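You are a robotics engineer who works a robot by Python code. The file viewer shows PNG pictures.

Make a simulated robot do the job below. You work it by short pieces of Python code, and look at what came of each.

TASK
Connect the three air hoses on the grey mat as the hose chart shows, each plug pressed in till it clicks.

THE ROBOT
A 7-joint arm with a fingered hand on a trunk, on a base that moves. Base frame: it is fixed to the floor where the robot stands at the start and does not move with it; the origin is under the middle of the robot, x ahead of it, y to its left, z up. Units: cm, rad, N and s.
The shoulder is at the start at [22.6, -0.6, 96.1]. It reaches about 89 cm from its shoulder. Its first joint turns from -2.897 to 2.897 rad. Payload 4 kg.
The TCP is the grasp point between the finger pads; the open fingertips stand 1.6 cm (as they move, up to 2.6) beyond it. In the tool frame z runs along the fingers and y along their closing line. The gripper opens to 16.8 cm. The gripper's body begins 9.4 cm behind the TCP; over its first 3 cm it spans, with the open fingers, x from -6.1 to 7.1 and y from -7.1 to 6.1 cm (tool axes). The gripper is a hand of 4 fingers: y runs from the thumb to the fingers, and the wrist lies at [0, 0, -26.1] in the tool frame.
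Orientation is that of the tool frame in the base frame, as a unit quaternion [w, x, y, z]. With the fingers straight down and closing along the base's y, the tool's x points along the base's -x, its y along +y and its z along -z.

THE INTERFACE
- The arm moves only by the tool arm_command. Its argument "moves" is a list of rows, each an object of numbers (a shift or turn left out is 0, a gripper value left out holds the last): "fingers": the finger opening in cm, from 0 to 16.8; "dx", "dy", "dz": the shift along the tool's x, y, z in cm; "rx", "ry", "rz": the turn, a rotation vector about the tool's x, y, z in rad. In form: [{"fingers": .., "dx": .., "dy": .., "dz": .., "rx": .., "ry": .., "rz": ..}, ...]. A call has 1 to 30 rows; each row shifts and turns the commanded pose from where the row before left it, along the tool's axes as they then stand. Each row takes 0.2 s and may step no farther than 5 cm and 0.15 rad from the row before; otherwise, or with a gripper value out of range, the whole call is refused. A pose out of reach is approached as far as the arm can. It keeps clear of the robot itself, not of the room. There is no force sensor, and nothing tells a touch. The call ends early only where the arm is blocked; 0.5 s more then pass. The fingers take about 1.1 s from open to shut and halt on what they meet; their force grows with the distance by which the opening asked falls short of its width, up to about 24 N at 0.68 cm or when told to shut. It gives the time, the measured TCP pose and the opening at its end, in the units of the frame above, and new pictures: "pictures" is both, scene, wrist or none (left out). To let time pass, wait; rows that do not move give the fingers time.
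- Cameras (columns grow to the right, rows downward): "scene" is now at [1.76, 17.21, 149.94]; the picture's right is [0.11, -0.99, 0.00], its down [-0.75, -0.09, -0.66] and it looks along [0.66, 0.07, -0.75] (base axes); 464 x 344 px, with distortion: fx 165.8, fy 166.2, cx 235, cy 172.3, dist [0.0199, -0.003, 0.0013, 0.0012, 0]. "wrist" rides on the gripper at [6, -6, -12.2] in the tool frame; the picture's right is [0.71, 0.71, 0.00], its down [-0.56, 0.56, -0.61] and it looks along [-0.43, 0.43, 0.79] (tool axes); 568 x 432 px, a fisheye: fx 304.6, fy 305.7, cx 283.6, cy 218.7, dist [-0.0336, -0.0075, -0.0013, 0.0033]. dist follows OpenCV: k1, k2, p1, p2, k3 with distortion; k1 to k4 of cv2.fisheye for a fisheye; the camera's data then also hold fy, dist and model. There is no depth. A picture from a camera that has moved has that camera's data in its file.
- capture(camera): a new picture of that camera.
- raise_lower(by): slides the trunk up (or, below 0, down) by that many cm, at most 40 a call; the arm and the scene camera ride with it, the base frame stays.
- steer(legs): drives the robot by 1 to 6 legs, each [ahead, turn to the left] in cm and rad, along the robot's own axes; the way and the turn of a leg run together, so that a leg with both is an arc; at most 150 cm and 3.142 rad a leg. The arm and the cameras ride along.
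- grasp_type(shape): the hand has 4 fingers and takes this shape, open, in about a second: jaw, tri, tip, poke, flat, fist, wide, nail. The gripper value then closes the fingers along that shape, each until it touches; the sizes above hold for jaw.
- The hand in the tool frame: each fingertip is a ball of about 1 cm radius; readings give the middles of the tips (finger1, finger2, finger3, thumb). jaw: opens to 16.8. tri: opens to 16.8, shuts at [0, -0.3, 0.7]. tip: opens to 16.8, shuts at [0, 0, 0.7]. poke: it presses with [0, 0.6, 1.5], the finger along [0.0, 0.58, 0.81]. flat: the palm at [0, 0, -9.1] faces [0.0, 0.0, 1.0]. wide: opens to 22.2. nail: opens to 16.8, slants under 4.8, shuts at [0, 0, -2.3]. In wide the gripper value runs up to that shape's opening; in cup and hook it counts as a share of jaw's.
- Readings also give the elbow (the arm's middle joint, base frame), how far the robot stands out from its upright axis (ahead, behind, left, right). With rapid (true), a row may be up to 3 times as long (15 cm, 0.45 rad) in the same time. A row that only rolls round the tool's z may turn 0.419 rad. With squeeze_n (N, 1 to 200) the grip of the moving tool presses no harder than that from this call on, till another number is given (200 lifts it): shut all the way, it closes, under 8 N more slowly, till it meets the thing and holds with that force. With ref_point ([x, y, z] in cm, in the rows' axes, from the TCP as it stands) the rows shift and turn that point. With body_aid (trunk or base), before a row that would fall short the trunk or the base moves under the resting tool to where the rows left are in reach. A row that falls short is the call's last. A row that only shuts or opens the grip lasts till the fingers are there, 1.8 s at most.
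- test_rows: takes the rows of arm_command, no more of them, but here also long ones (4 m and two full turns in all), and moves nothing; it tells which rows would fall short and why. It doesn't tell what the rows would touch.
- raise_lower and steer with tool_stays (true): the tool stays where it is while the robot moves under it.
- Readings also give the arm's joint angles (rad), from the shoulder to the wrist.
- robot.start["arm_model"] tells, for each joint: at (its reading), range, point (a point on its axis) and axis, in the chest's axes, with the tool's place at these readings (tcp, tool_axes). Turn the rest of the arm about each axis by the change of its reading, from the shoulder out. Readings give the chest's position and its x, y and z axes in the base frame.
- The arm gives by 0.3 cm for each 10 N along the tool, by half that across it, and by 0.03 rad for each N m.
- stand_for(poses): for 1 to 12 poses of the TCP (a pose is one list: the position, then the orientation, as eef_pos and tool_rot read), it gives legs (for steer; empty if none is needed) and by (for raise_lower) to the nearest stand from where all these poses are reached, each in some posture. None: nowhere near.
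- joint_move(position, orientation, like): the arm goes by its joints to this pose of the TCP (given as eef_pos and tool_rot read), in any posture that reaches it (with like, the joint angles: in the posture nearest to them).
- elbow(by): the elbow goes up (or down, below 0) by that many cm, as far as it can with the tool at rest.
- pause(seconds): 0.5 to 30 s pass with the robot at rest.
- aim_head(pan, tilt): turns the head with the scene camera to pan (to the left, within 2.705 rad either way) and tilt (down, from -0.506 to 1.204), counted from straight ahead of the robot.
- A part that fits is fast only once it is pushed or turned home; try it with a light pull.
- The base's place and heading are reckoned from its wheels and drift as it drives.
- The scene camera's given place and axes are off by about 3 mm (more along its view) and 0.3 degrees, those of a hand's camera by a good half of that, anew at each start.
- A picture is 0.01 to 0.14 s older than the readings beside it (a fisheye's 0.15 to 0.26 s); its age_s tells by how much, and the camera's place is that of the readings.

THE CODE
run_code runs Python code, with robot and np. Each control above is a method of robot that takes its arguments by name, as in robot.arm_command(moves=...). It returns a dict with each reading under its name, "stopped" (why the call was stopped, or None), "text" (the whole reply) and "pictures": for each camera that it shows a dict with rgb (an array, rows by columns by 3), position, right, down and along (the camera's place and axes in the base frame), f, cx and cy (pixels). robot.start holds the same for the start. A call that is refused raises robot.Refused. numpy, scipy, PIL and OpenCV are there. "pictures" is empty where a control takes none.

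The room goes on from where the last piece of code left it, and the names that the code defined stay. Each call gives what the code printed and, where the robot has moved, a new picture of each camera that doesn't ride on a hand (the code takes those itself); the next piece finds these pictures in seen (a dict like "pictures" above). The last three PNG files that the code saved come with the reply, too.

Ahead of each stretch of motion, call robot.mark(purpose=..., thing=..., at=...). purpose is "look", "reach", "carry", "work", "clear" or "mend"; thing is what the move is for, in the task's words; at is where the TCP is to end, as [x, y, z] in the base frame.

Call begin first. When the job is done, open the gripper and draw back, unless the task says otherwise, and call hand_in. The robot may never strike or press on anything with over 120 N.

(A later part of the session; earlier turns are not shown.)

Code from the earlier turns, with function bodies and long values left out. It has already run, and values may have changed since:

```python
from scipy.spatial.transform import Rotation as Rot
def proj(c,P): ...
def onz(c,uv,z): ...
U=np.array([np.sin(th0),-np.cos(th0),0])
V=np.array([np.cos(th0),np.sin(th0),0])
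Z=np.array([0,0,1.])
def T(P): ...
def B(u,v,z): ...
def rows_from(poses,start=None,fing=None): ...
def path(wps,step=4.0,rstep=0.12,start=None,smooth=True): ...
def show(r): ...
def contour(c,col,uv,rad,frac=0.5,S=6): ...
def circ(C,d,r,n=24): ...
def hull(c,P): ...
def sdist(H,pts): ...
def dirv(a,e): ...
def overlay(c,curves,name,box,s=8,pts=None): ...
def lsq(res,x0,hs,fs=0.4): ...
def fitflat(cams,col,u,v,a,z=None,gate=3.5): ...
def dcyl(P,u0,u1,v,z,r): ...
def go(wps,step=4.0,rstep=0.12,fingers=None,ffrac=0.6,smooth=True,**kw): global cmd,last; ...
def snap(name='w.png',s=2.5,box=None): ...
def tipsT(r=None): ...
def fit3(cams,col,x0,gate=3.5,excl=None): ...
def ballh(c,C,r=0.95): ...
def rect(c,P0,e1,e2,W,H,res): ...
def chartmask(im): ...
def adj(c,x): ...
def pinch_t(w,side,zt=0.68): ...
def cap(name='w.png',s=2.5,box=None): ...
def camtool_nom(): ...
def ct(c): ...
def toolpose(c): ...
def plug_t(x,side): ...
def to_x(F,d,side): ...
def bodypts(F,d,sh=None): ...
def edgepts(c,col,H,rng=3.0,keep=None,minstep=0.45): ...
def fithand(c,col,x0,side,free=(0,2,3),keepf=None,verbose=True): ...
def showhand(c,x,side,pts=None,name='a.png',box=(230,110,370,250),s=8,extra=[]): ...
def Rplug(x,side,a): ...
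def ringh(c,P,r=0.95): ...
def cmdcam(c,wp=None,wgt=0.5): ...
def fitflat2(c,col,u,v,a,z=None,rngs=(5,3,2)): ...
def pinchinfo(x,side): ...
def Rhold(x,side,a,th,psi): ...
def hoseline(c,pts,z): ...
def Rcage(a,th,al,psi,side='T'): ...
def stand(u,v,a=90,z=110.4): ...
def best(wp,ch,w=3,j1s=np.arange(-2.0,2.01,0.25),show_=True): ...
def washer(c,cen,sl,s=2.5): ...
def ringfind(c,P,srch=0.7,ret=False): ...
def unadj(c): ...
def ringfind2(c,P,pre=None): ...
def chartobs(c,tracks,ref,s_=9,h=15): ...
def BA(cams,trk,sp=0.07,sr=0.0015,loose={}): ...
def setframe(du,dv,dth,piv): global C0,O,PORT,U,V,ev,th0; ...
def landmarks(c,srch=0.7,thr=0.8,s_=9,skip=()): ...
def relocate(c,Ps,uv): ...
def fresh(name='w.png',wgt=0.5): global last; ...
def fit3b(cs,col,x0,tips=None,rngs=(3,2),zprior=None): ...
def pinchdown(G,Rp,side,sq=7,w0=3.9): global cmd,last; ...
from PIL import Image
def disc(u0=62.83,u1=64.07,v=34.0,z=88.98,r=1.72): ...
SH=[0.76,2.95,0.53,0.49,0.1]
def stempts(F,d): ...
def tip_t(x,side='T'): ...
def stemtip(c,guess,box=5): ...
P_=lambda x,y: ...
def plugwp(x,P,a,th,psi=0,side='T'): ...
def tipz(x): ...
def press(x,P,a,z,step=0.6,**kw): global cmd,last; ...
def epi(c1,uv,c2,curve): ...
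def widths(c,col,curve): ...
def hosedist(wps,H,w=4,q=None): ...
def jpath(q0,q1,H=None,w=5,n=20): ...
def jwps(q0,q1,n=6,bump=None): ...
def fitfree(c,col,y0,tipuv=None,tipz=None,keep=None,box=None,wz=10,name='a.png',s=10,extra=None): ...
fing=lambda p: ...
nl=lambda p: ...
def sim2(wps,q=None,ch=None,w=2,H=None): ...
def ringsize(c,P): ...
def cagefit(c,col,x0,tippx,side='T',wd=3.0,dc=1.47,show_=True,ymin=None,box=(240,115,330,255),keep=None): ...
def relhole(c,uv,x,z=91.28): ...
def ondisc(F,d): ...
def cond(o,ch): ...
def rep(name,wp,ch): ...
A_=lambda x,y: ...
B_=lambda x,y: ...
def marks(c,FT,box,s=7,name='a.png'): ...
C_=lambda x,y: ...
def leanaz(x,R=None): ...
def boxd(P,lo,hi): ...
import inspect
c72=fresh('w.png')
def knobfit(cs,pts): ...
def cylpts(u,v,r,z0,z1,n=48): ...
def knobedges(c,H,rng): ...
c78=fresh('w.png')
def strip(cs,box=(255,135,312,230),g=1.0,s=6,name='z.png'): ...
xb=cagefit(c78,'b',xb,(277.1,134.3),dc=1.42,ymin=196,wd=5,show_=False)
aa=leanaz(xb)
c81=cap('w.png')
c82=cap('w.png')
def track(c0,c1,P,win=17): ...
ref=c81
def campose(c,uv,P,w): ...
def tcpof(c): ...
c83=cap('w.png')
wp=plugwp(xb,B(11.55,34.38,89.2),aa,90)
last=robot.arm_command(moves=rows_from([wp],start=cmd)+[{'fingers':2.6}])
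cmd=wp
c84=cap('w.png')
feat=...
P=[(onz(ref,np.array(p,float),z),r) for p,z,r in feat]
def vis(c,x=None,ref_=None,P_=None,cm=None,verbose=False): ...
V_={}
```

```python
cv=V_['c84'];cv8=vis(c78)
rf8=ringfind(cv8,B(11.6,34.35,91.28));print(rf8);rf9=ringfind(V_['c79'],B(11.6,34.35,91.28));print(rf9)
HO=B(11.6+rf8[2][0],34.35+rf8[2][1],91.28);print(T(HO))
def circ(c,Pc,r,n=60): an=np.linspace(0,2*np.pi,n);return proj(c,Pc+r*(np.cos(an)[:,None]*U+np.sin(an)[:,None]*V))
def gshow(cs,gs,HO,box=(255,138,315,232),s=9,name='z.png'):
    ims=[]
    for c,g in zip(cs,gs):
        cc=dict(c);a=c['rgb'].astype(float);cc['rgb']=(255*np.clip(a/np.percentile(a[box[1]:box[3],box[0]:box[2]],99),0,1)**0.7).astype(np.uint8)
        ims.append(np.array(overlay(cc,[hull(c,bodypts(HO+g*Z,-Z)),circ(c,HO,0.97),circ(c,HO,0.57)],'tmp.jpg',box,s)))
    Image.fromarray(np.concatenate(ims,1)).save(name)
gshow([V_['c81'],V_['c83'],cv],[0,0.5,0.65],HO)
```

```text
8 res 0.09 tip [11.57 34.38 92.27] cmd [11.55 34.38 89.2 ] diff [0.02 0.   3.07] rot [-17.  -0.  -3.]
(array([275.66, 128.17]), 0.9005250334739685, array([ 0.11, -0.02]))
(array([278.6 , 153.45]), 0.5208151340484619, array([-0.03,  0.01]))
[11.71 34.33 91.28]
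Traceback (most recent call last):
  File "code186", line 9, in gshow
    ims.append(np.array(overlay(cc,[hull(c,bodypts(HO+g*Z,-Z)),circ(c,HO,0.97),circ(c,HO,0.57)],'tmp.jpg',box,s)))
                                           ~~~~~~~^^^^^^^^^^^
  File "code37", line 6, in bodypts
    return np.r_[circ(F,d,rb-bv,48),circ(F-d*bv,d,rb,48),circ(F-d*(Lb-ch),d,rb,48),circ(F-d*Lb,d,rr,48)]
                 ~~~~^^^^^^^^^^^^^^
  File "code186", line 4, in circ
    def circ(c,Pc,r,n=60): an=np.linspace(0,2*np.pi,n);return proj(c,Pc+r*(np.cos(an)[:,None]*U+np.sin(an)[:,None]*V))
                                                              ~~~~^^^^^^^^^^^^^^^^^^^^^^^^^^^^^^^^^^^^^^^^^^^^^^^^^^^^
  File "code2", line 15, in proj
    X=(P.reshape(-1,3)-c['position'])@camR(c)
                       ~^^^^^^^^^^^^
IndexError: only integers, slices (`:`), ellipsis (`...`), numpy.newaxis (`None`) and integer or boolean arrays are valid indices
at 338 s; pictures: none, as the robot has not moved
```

```python
def circ(Pc,d,r,n=48):
    d=np.array(d,float);a=np.cross(d,[0,0,1.]) if abs(d[2])<0.9 else np.cross(d,[1.,0,0]);a/=np.linalg.norm(a);b=np.cross(d,a);an=np.linspace(0,2*np.pi,n,endpoint=False)
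    return Pc+r*(np.cos(an)[:,None]*a+np.sin(an)[:,None]*b)
import types,dis
used={}
for k,f in list(globals().items()):
    if isinstance(f,types.FunctionType):
        def gl(co):
            s={i.argval for i in dis.get_instructions(co) if i.opname=='LOAD_GLOBAL'}
            for c_ in co.co_consts:
                if isinstance(c_,types.CodeType): s|=gl(c_)
            return s
        for n in gl(f.__code__): used.setdefault(n,[]).append(k)
for n in ['P','L','W','E','y','cs','res','d','e','q','r','tg','tb','aa','wp','wps','g','im','ref','feat','cv','HO','KN','track','vis','strip','circ','campose','tcpof','cylpts','o','t','p','R']:
    if n in used: print(n,used[n])
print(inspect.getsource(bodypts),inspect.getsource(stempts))
def gshow(cs,gs,HO,box=(255,138,315,232),s=9,name='z.png'):
    ims=[]
    for c,g in zip(cs,gs):
        cc=dict(c);a=c['rgb'].astype(float);cc['rgb']=(255*np.clip(a/np.percentile(a[box[1]:box[3],box[0]:box[2]],99),0,1)**0.7).astype(np.uint8)
        ims.append(np.array(overlay(cc,[hull(c,bodypts(HO+g*Z,-Z)),proj(c,circ(HO,Z,0.97)),proj(c,circ(HO,Z,0.57))],'tmp.jpg',box,s)))
    Image.fromarray(np.concatenate(ims,1)).save(name)
gshow([V_['c81'],V_['c83'],cv],[0,0.5,0.65],HO)
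```

```text
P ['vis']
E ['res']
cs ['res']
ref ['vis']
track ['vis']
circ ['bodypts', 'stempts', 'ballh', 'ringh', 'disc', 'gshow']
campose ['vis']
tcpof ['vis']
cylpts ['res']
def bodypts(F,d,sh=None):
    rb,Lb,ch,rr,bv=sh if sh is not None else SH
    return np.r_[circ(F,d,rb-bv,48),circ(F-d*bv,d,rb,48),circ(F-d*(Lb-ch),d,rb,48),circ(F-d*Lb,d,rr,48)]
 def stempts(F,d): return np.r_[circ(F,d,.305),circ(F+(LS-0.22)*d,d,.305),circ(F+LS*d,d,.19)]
at 338 s; pictures: z.png
```

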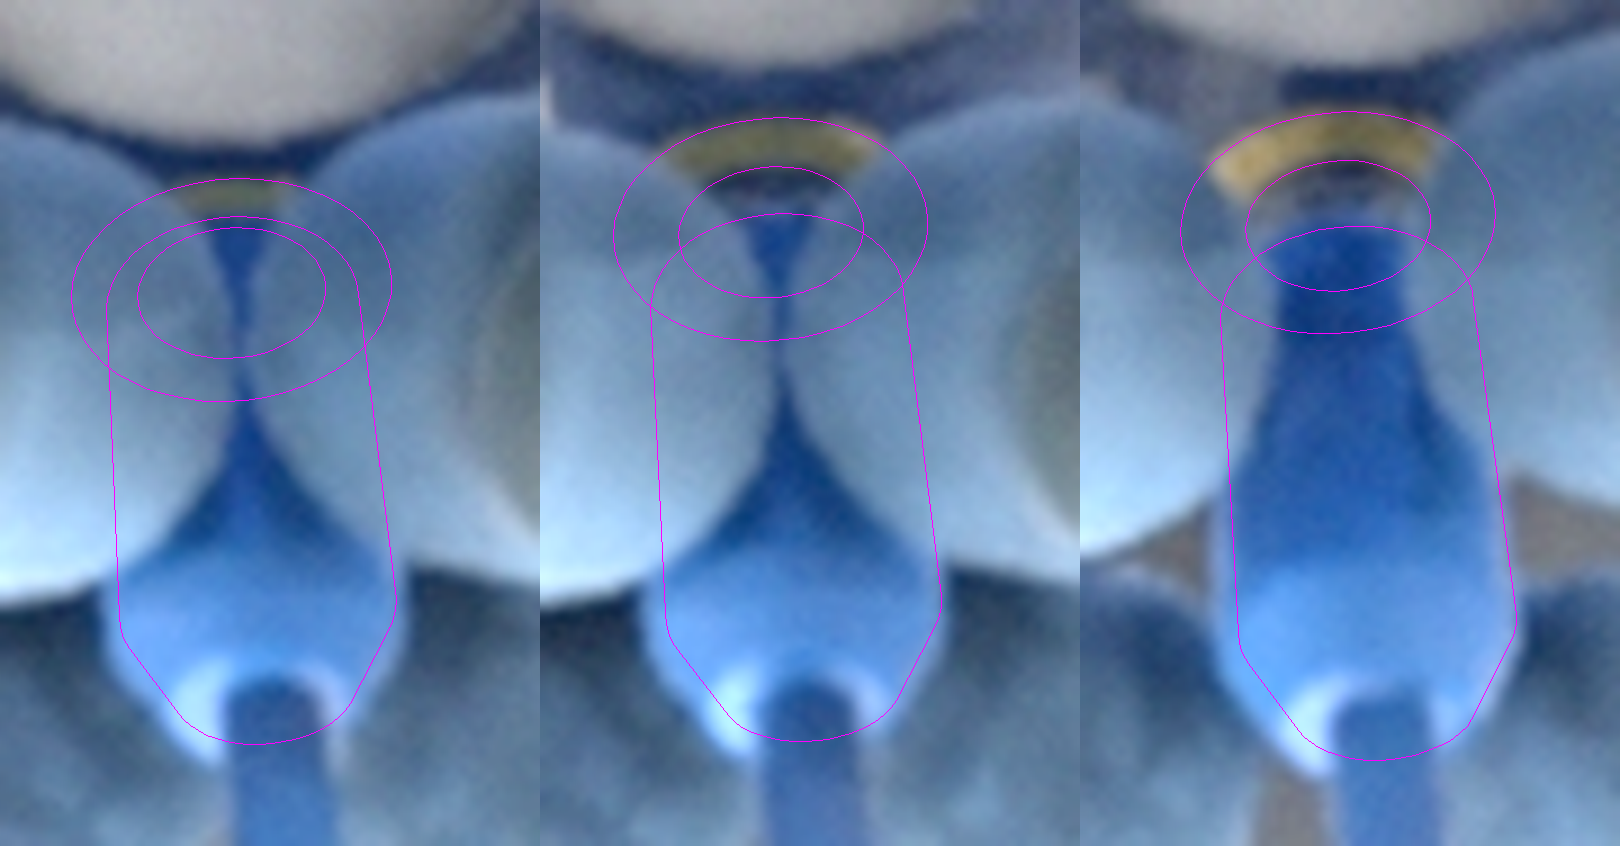

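```python
print(SH)
for nm in ['c79','c80','c81','c83','c84']:
    p,R=tcpof(V_[nm]);print(nm,T(p+R@np.array([0,0,0.62]))-T(HO),'F',T(p+R@plug_t(xb,'T')[0])-T(HO),'d',np.array([U,V,Z])@(R@plug_t(xb,'T')[1]))
print(T(cmd[0]+cmd[1]@np.array([0,0,0.62])))
```

```text
[0.76, 2.95, 0.53, 0.49, 0.1]
c79 [-0.01 -0.03  2.96] F [-0.16  0.01  1.38] d [ 0.01  0.   -1.  ]
c80 [-0.02 -0.03  1.7 ] F [-0.16  0.03  0.13] d [ 0.01  0.01 -1.  ]
c81 [-0.04 -0.05  1.83] F [-0.21 -0.01  0.26] d [-0.01 -0.   -1.  ]
c83 [-0.02 -0.08  2.33] F [-0.19 -0.04  0.76] d [-0.01 -0.   -1.  ]
c84 [-0.02 -0.25  2.33] F [-0.17 -0.21  0.76] d [ 0.  0. -1.]
[11.71 34.34 93.62]
at 338 s; pictures: none, as the robot has not moved
```

```python
tb=(11.56,34.62)
wp=plugwp(xb,B(tb[0],tb[1],89.2),aa,90)
last=robot.arm_command(moves=rows_from([wp],start=cmd)+[{'fingers':0}],squeeze_n=14);cmd=wp
show(last);print(last['fingertips'])
c85=cap('w.png');V_['c85']=vis(c85)
e=press(xb,tb,aa,89.7)
c86=cap('w.png');V_['c86']=vis(c86)
gshow([V_['c85'],V_['c86']],[0.65,1.0],HO)
```

```text
t 339.3 stopped None tcp [58.31 79.84 94.13] T [11.37 34.36 94.13] w 1.17 q [1.953, -1.049, 0.143, 2.187, 0.251, 0.559, 0.016] elbowT [-13.23  17.33 135.98] trunk [-58.8, 0.2]
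[[1.55, 0.05, 0.65], [-0.05, 1.55, 0.53], [-1.39, 0.01, 0.67], [0.0, -1.49, 0.53]]
12 res 0.10 tip [11.48 34.38 89.24] cmd [11.56 34.62 89.2 ] diff [-0.08 -0.24  0.04] rot [-1.  0. -2.]
z 89.7 tip [11.53 34.55 89.23] err [-0.   -0.06 -0.47] [ 4.  4. -1.] None [[1.48, -0.02, 0.62], [-0.05, 1.55, 0.53], [-1.39, 0.01, 0.67], [0.0, -1.49, 0.53]]
12 res 0.11 tip [11.41 34.37 89.2 ] cmd [11.56 34.62 89.7 ] diff [-0.15 -0.25 -0.5 ] rot [ 3.  5. -2.]
at 340 s; pictures: scene, w.png, z.png
```

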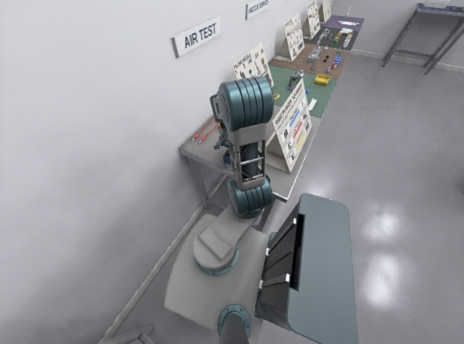

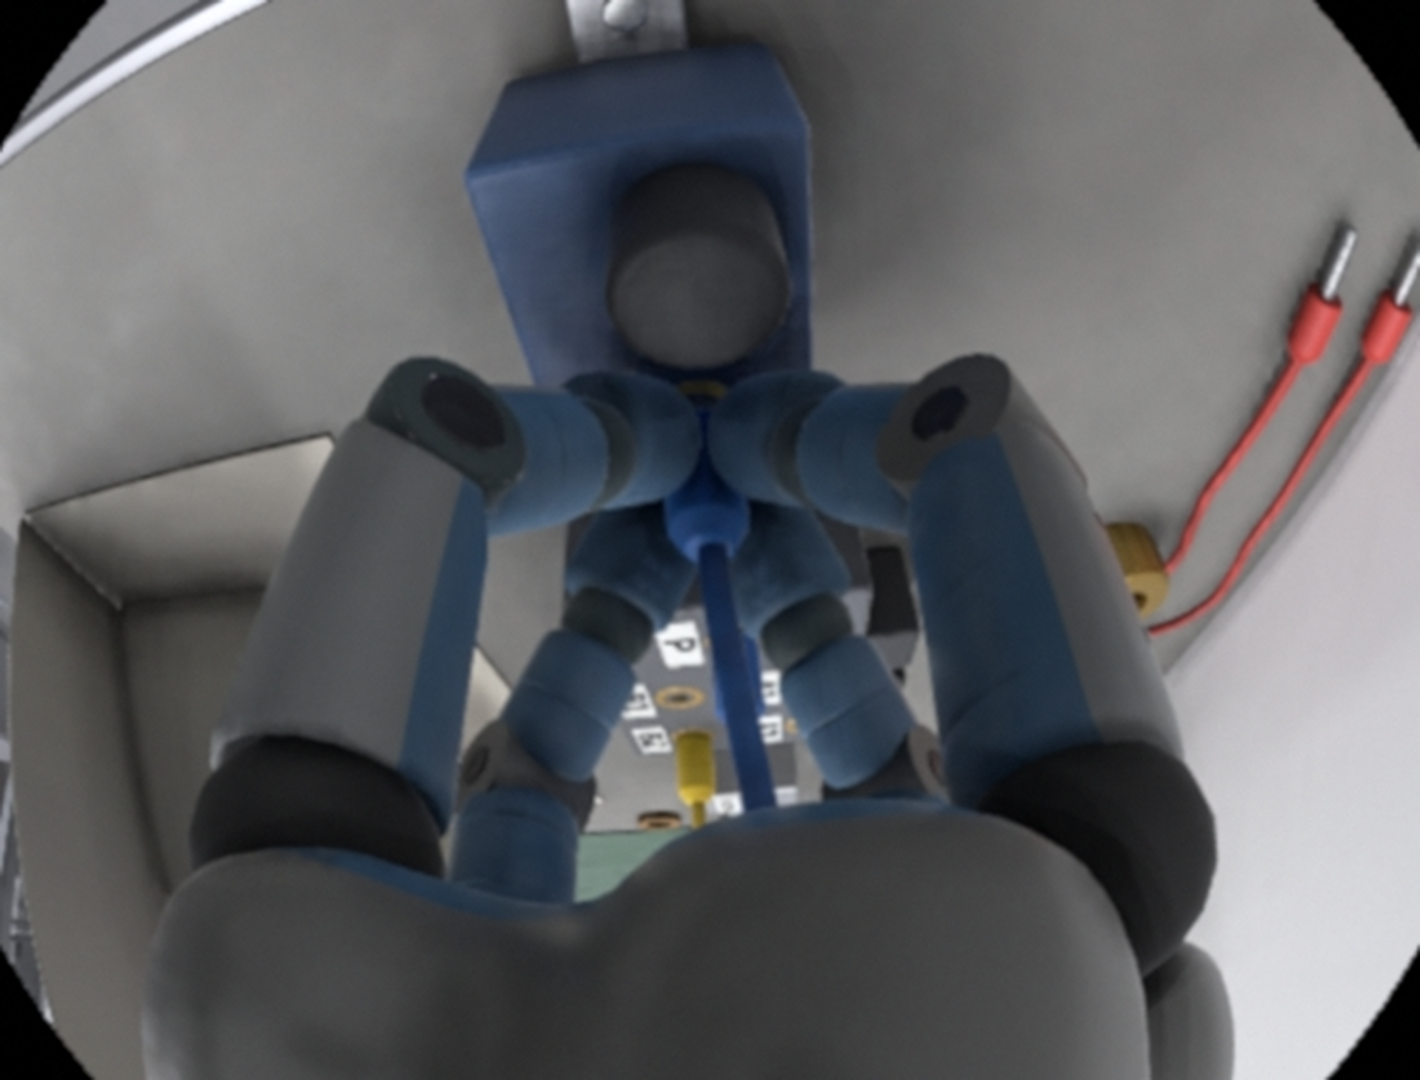

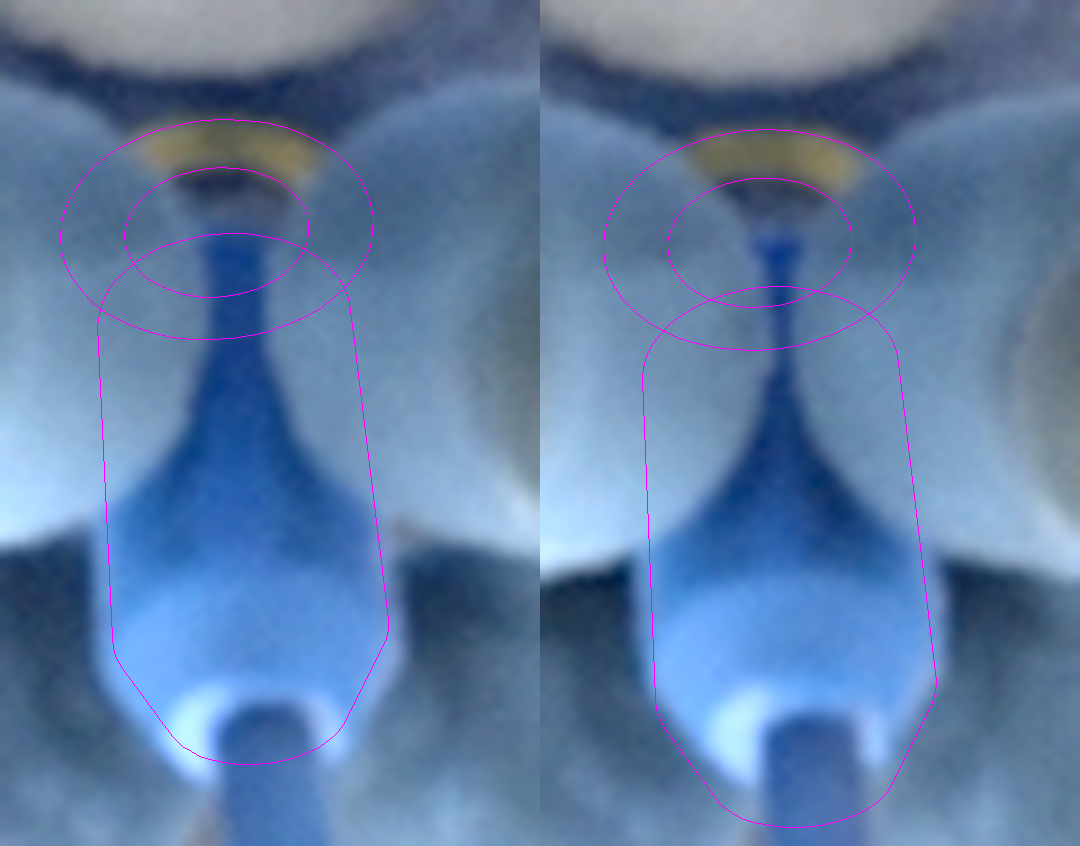

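```python
tb=(11.47,34.62)
for k,z in (('c87',90.3),('c88',91.1),('c89',92.2)):
    e=press(xb,tb,aa,z,step=0.8);globals()[k]=cap('w.png');V_[k]=vis(globals()[k])
gshow([V_['c87'],V_['c88'],V_['c89']],[1.1,2.0,3.6],HO,box=(255,110,315,232),s=8)
```

```text
z 90.3 tip [11.47 34.49 90.18] err [ 0.01 -0.13 -0.12] [ 1.  0. -2.] None [[1.48, -0.02, 0.62], [-0.05, 1.55, 0.53], [-1.39, 0.01, 0.67], [0.0, -1.49, 0.53]]
11 res 0.12 tip [11.47 34.44 90.07] cmd [11.47 34.62 90.3 ] diff [ 0.   -0.18 -0.23] rot [ 1.  1. -4.]
z 91.1 tip [11.52 34.61 91.3 ] err [ 0.06 -0.01  0.2 ] [ 1.  0. -2.] None [[1.48, -0.02, 0.62], [-0.05, 1.55, 0.53], [-1.39, 0.01, 0.67], [0.0, -1.49, 0.53]]
10 res 0.11 tip [11.48 34.44 91.32] cmd [11.47 34.62 91.1 ] diff [ 0.01 -0.18  0.22] rot [-3. -3. -3.]
z 92.2 tip [11.62 34.65 92.3 ] err [0.15 0.02 0.1 ] [ 1.  0. -2.] None [[1.48, -0.02, 0.62], [-0.05, 1.55, 0.53], [-1.39, 0.01, 0.67], [0.0, -1.49, 0.53]]
9 res 0.17 tip [11.49 34.44 92.36] cmd [11.47 34.62 92.2 ] diff [ 0.02 -0.18  0.16] rot [ 0. -1. -2.]
at 342 s; pictures: scene, w.png, z.png
```

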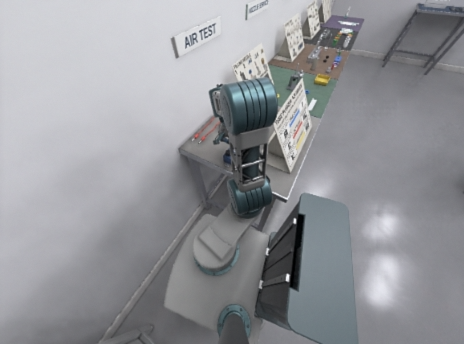

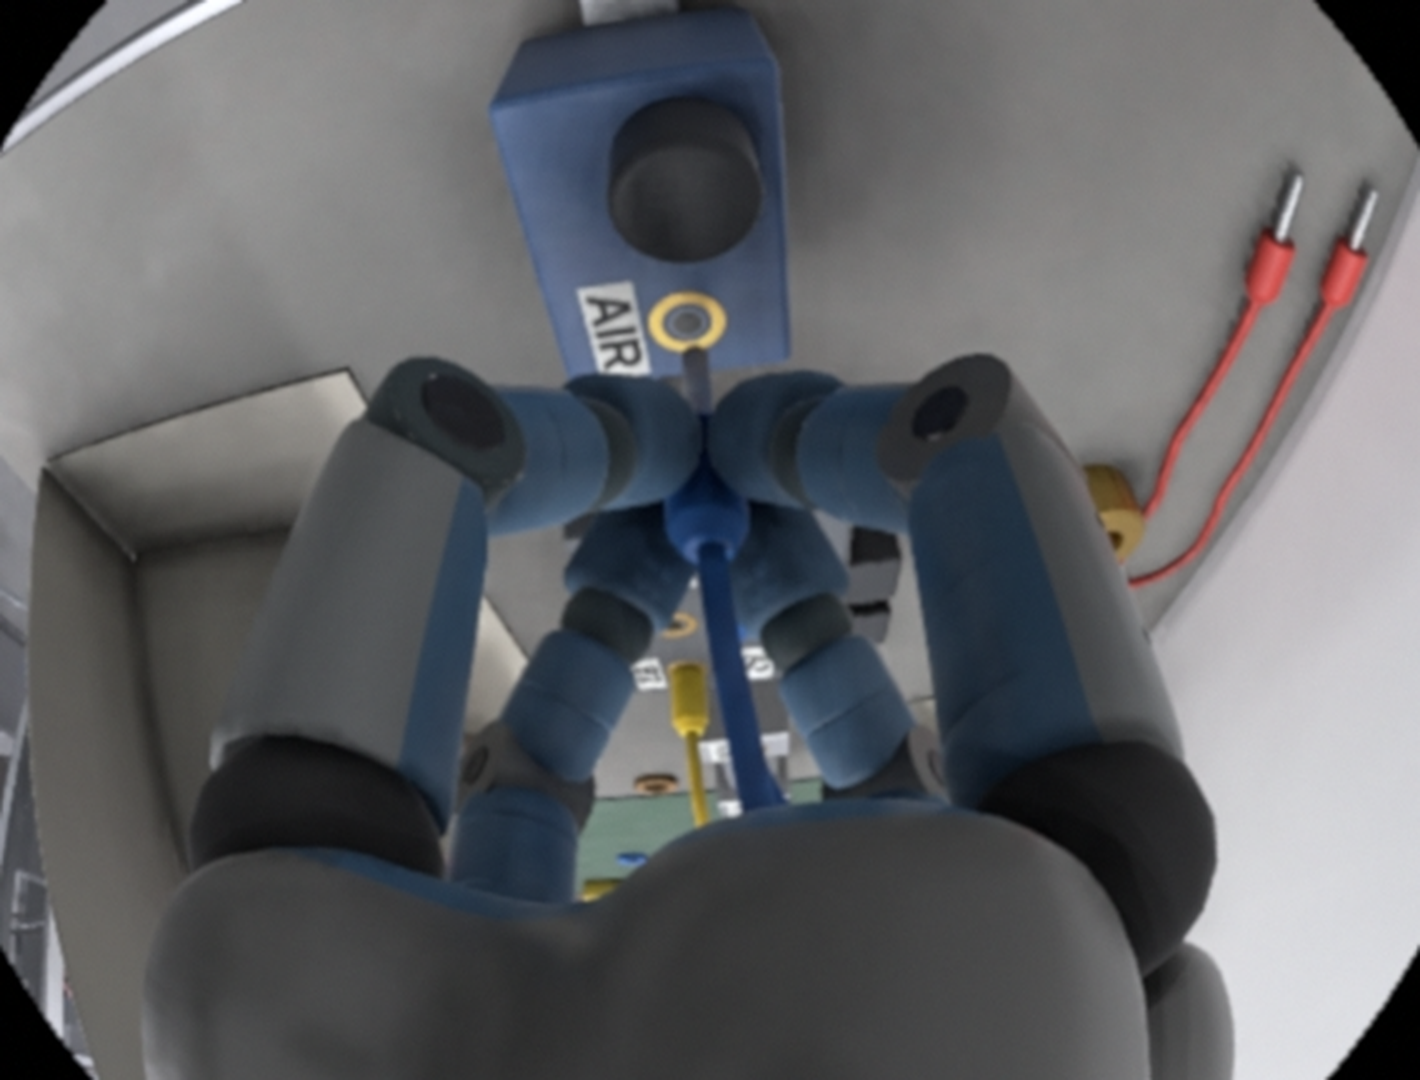

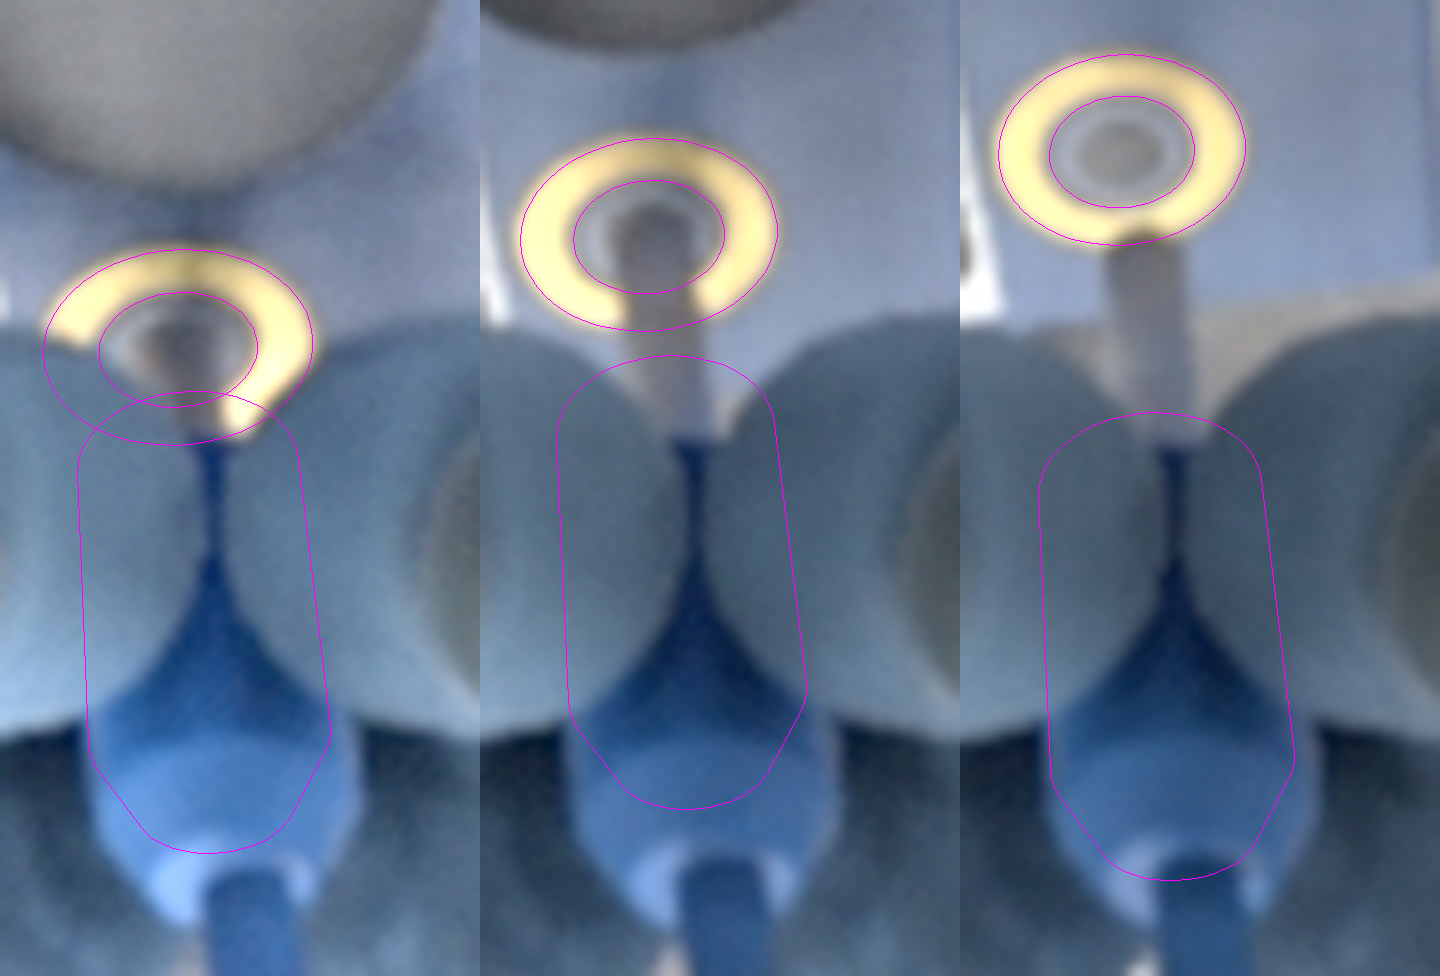

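```python
xo=xb.copy()
xn=cagefit(c89,'b',xb,(277.8,138.3),dc=1.42,ymin=196,wd=5)
p,R=tcpof(V_['c89']);F,d=plug_t(xn,'T')
print('tip',T(p+R@tip_t(xn))-T(HO),'F',T(p+R@F)-T(HO),'d',np.array([U,V,Z])@(R@d))
for t in last['fingertips']: print(T(p+R@np.array(t))-T(p+R@F))
```

```text
x [ 0.45 -0.08  2.   73.44 -3.18 -0.97  1.45] dist [1.43 1.5  1.41 1.45] behind front [1.21 1.92 1.63 1.18] tip [ 0.72 -1.06  4.73] res 0.13585116272283967
tip [0.   0.12 1.2 ] F [-0.06  0.08  4.05] d [ 0.02  0.01 -1.  ]
[-0.9   1.12  1.2 ]
[1.15 0.9  1.96]
[ 0.85 -1.1   1.64]
[-1.13 -0.95  1.14]
at 342 s; pictures: a.png
```

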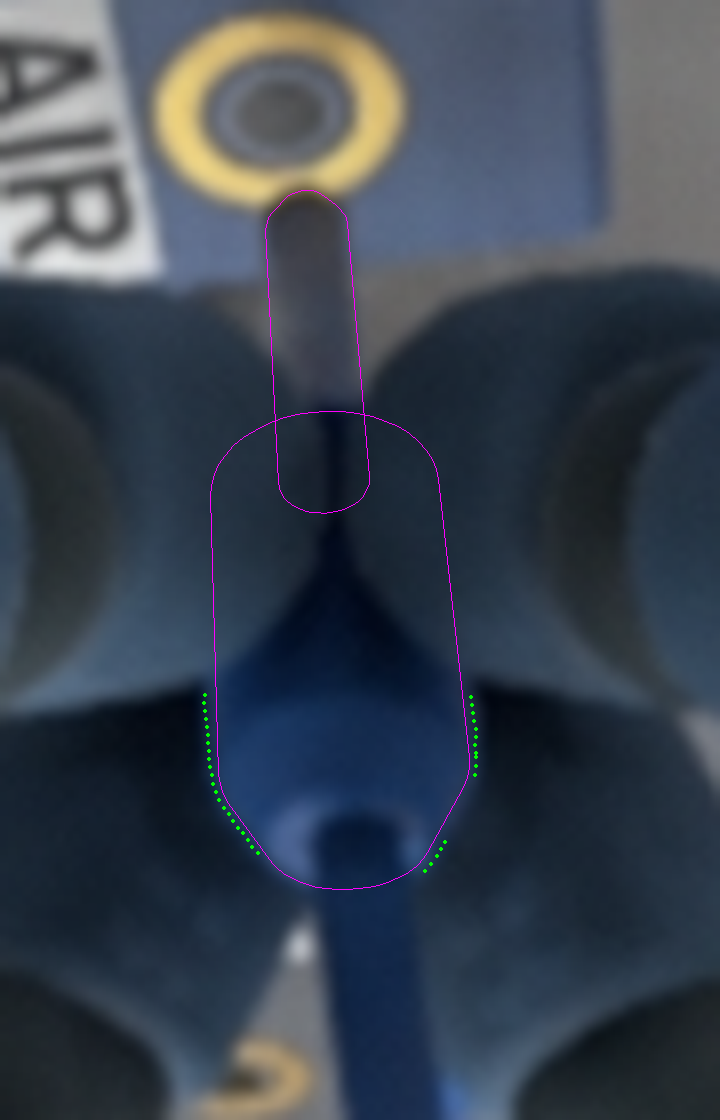

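```python
robot.mark(purpose='work',thing='press the blue plug into regulator AIR',at=[float(v) for v in plugwp(xb,B(11.5,34.55,88.45),aa,90)[0]])
def frontedge(c,x0=280,x1=283,y0=150,y1=175):
    a=c['rgb'][y0:y1,x0:x1].astype(float).mean(1);return a
PR=[]
def stepz(z,u=11.53,v=34.55,**kw):
    global last,cmd
    wp=plugwp(xb,B(u,v,z),aa,90);last=robot.arm_command(moves=rows_from(path([wp],0.7,0.05,start=cmd),start=cmd),**kw);cmd=wp
    c=vis(cap('w.png'));PR.append((z,c));return c
stepz(88.45,squeeze_n=20)
for z in (88.2,88.0,87.8,87.6): stepz(z,11.56)
strip([c for z,c in PR],box=(266,140,298,228),s=9)
```

```text
12 res 0.11 tip [11.4  34.39 88.93] cmd [11.53 34.55 88.45] diff [-0.13 -0.16  0.48] rot [ 0. -1. -3.]
13 res 0.13 tip [11.42 34.37 88.75] cmd [11.56 34.55 88.2 ] diff [-0.14 -0.18  0.55] rot [ 0. -1. -2.]
13 res 0.09 tip [11.42 34.38 88.52] cmd [11.56 34.55 88.  ] diff [-0.14 -0.17  0.52] rot [ 1. -0. -2.]
12 res 0.11 tip [11.43 34.37 88.42] cmd [11.56 34.55 87.8 ] diff [-0.13 -0.18  0.62] rot [ 0.  0. -2.]
12 res 0.13 tip [11.45 34.37 88.4 ] cmd [11.56 34.55 87.6 ] diff [-0.11 -0.18  0.8 ] rot [ 0. -3. -2.]
at 347 s; pictures: scene, w.png, z.png
```

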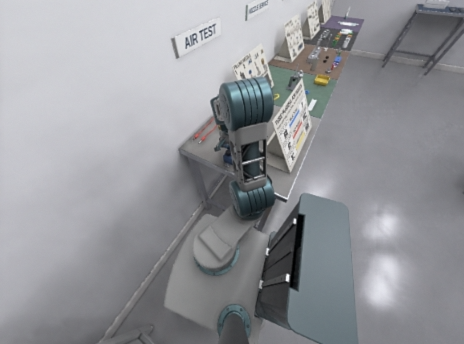

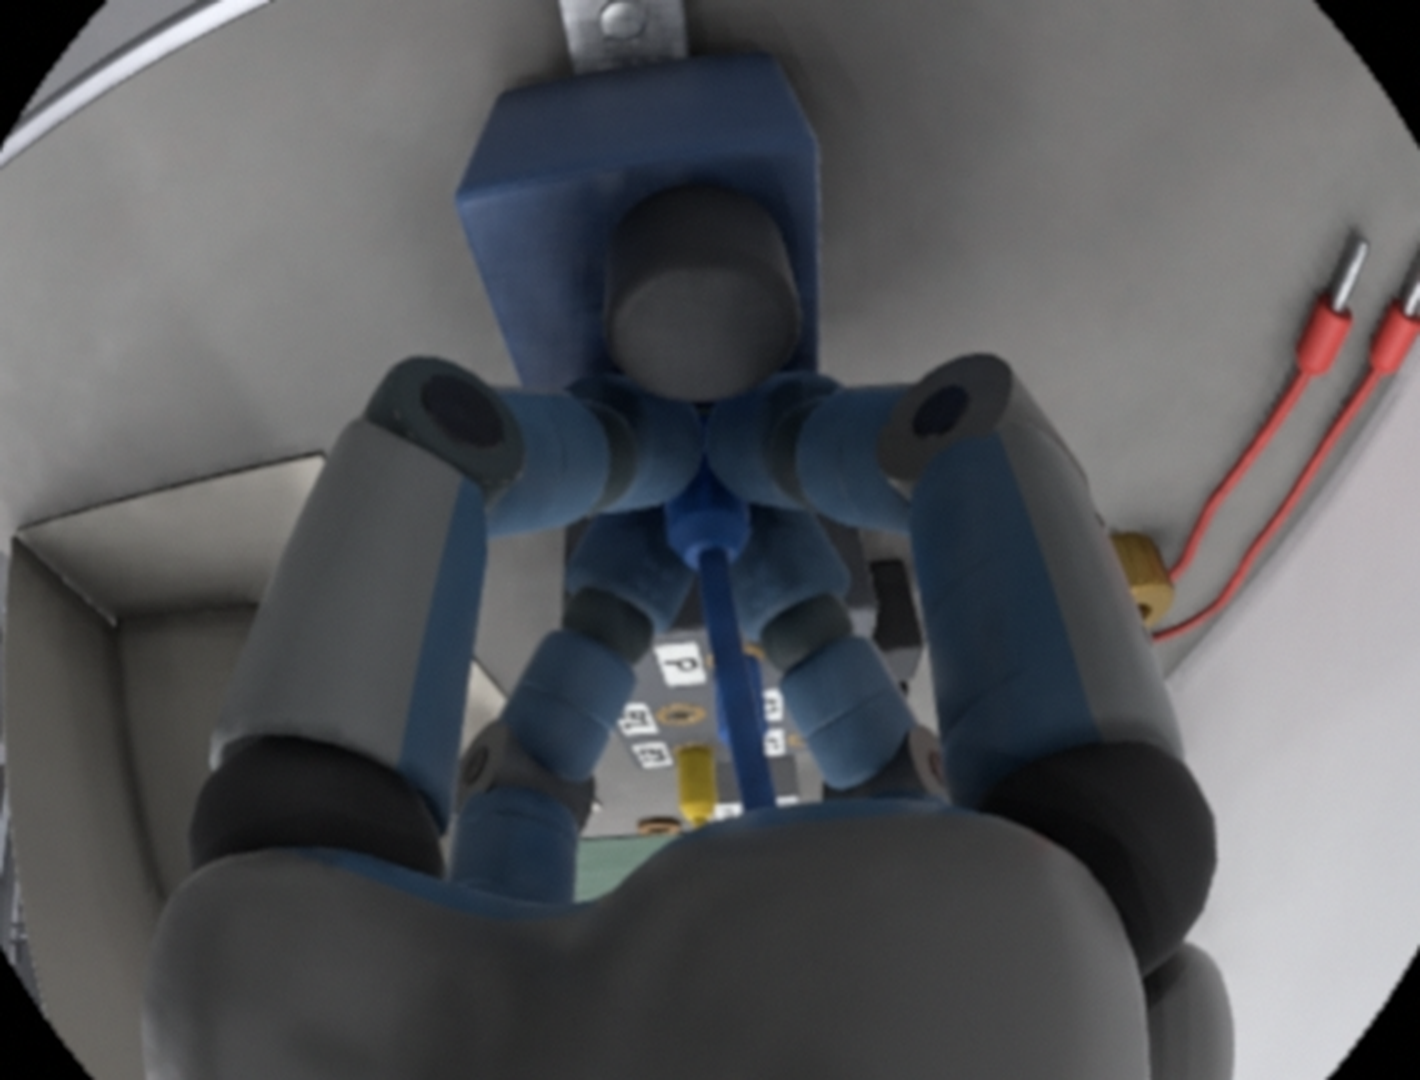

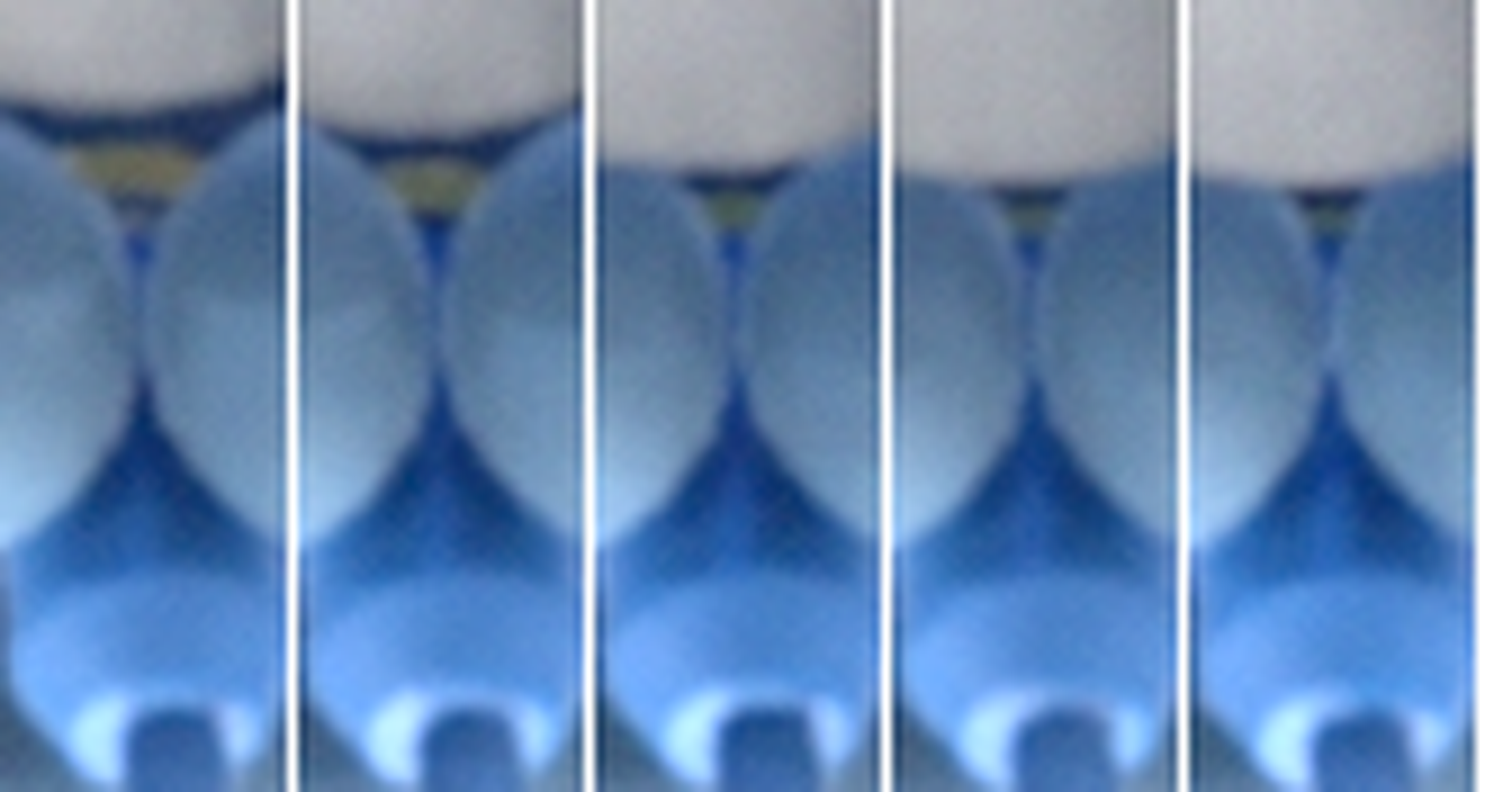

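```python
PR=PR[-1:]
stepz(87.15,11.63,squeeze_n=24);stepz(86.7,11.69)
robot.mark(purpose='work',thing='light pull on the blue plug in AIR',at=[float(v) for v in plugwp(xb,B(11.42,34.55,88.5),aa,90)[0]])
stepz(88.85,11.42);stepz(89.0,11.41)
strip([c for z,c in PR],box=(266,140,298,228),s=9)
```

```text
12 res 0.11 tip [11.47 34.39 88.33] cmd [11.63 34.55 87.15] diff [-0.16 -0.16  1.18] rot [-2. -7. -3.]
12 res 0.11 tip [11.49 34.4  88.31] cmd [11.69 34.55 86.7 ] diff [-0.2  -0.15  1.61] rot [-3. -8. -3.]
13 res 0.10 tip [11.4  34.35 88.42] cmd [11.42 34.55 88.85] diff [-0.02 -0.2  -0.43] rot [ 5.  5. -1.]
13 res 0.13 tip [11.41 34.35 88.55] cmd [11.41 34.55 89.  ] diff [ 0.   -0.2  -0.45] rot [ 5.  4. -2.]
at 350 s; pictures: scene, w.png, z.png
```

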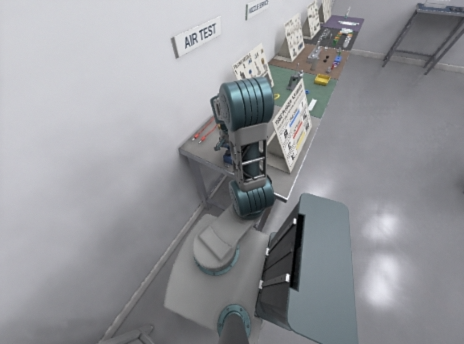

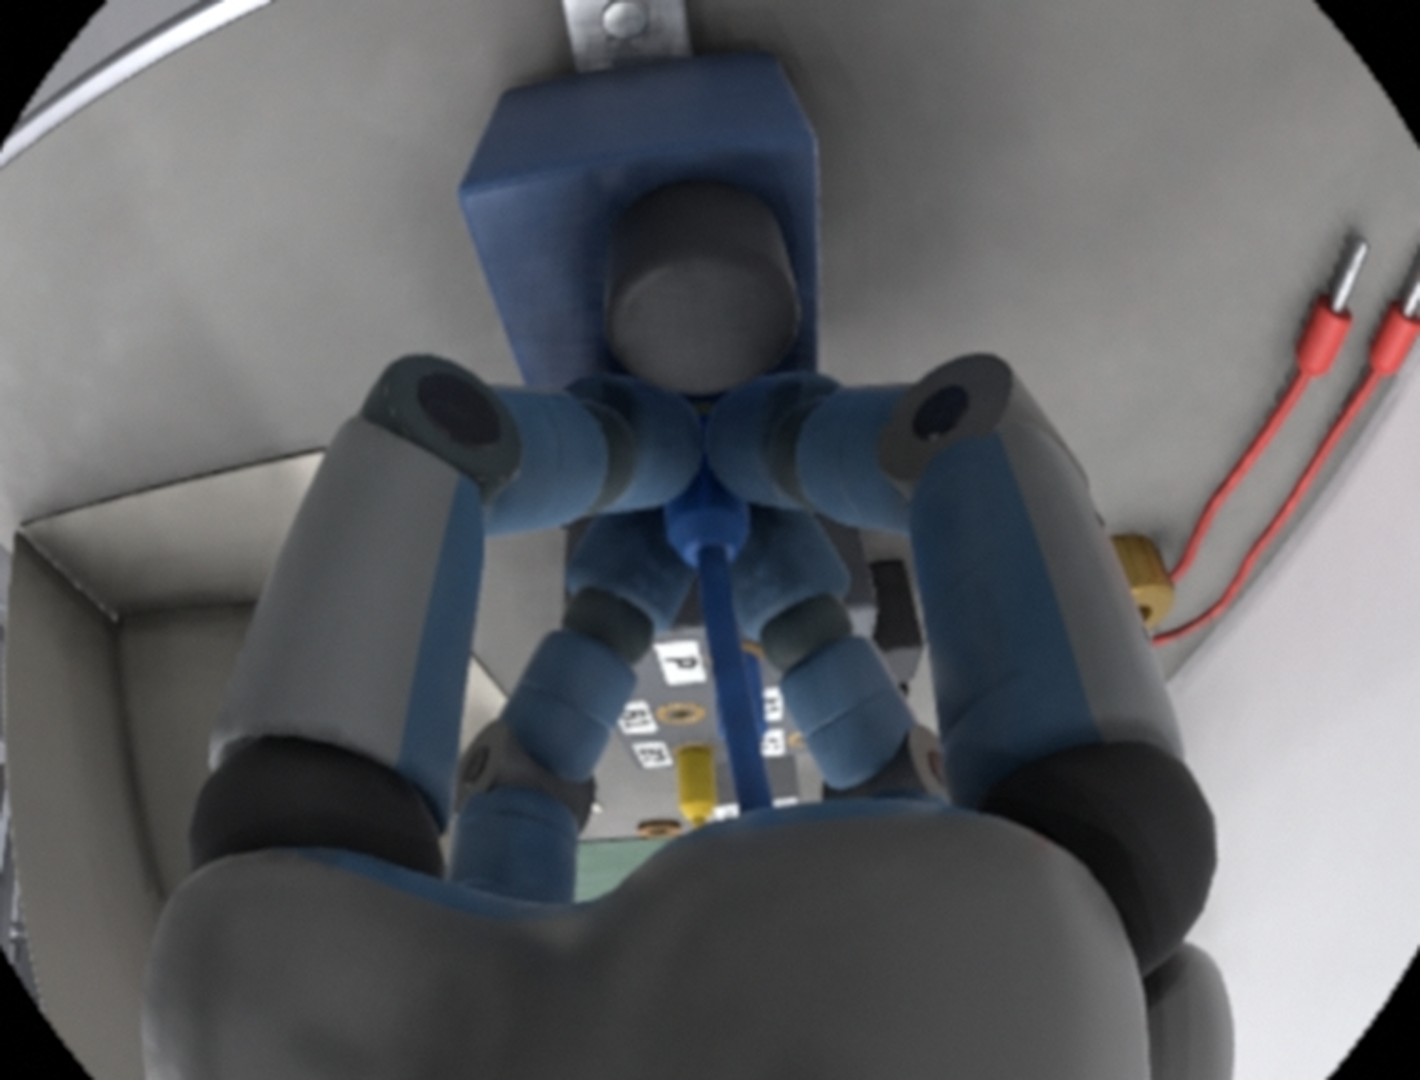

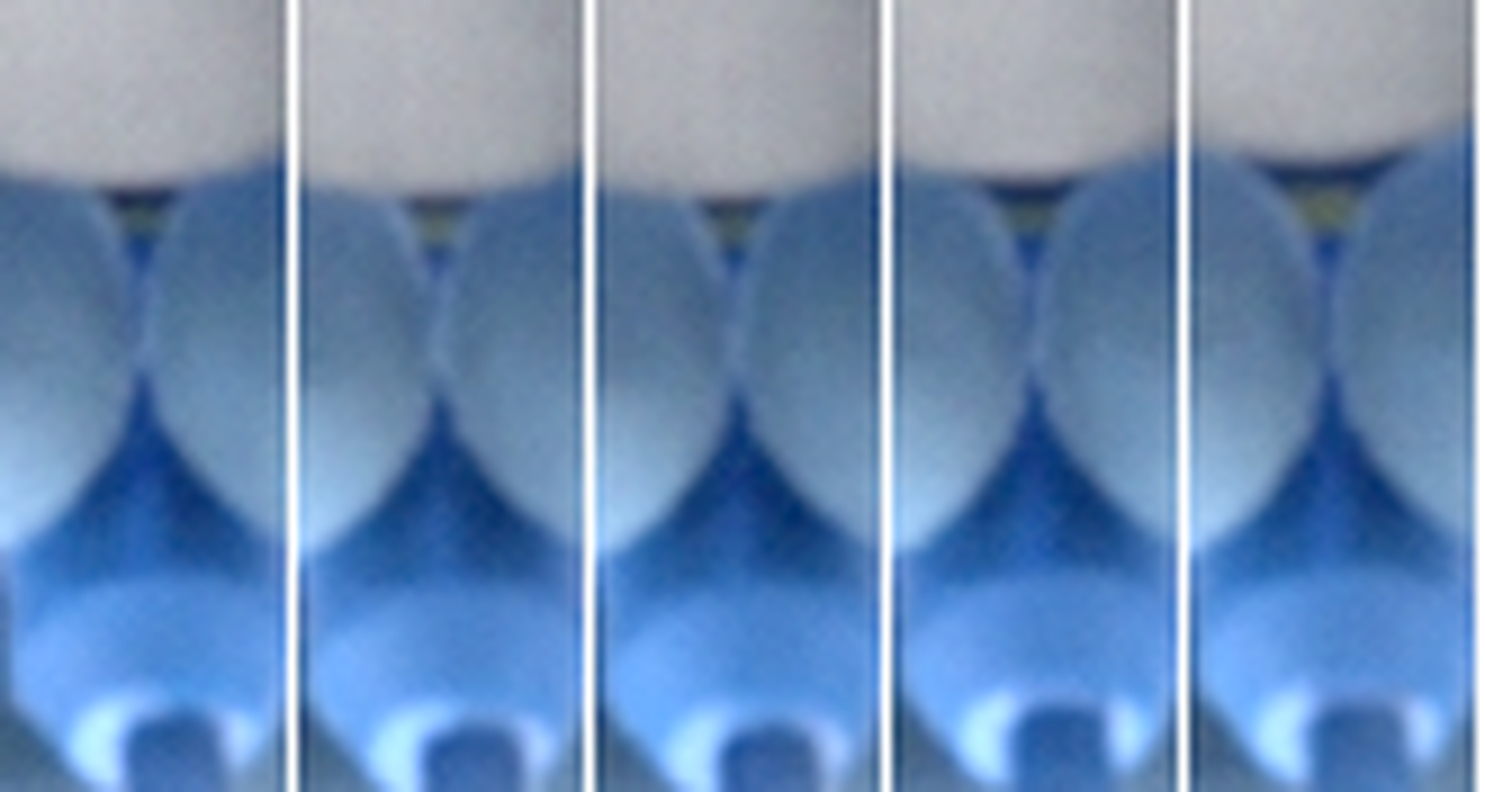

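```python
robot.mark(purpose='mend',thing='blue plug pulled off its seat in AIR: lift it clear and press again',at=[float(v) for v in plugwp(xb,B(11.45,34.55,91.6),aa,90)[0]])
PR=[]
e=press(xb,(11.44,34.55),aa,91.6,step=0.9,squeeze_n=22)
c90=cap('w.png');vis(c90)
strip([c90],box=(255,110,312,230),s=7)
```

```text
z 91.6 tip [11.42 34.41 91.66] err [-0.01 -0.14  0.06] [ 3.  1. -2.] None [[1.54, -0.08, 0.61], [-0.02, 1.41, 0.44], [-1.38, -0.07, 0.67], [0.01, -1.37, 0.52]]
9 res 0.11 tip [11.43 34.34 91.7 ] cmd [11.44 34.55 91.6 ] diff [-0.01 -0.21  0.1 ] rot [-2. -1. -2.]
at 352 s; pictures: scene, w.png, z.png
```

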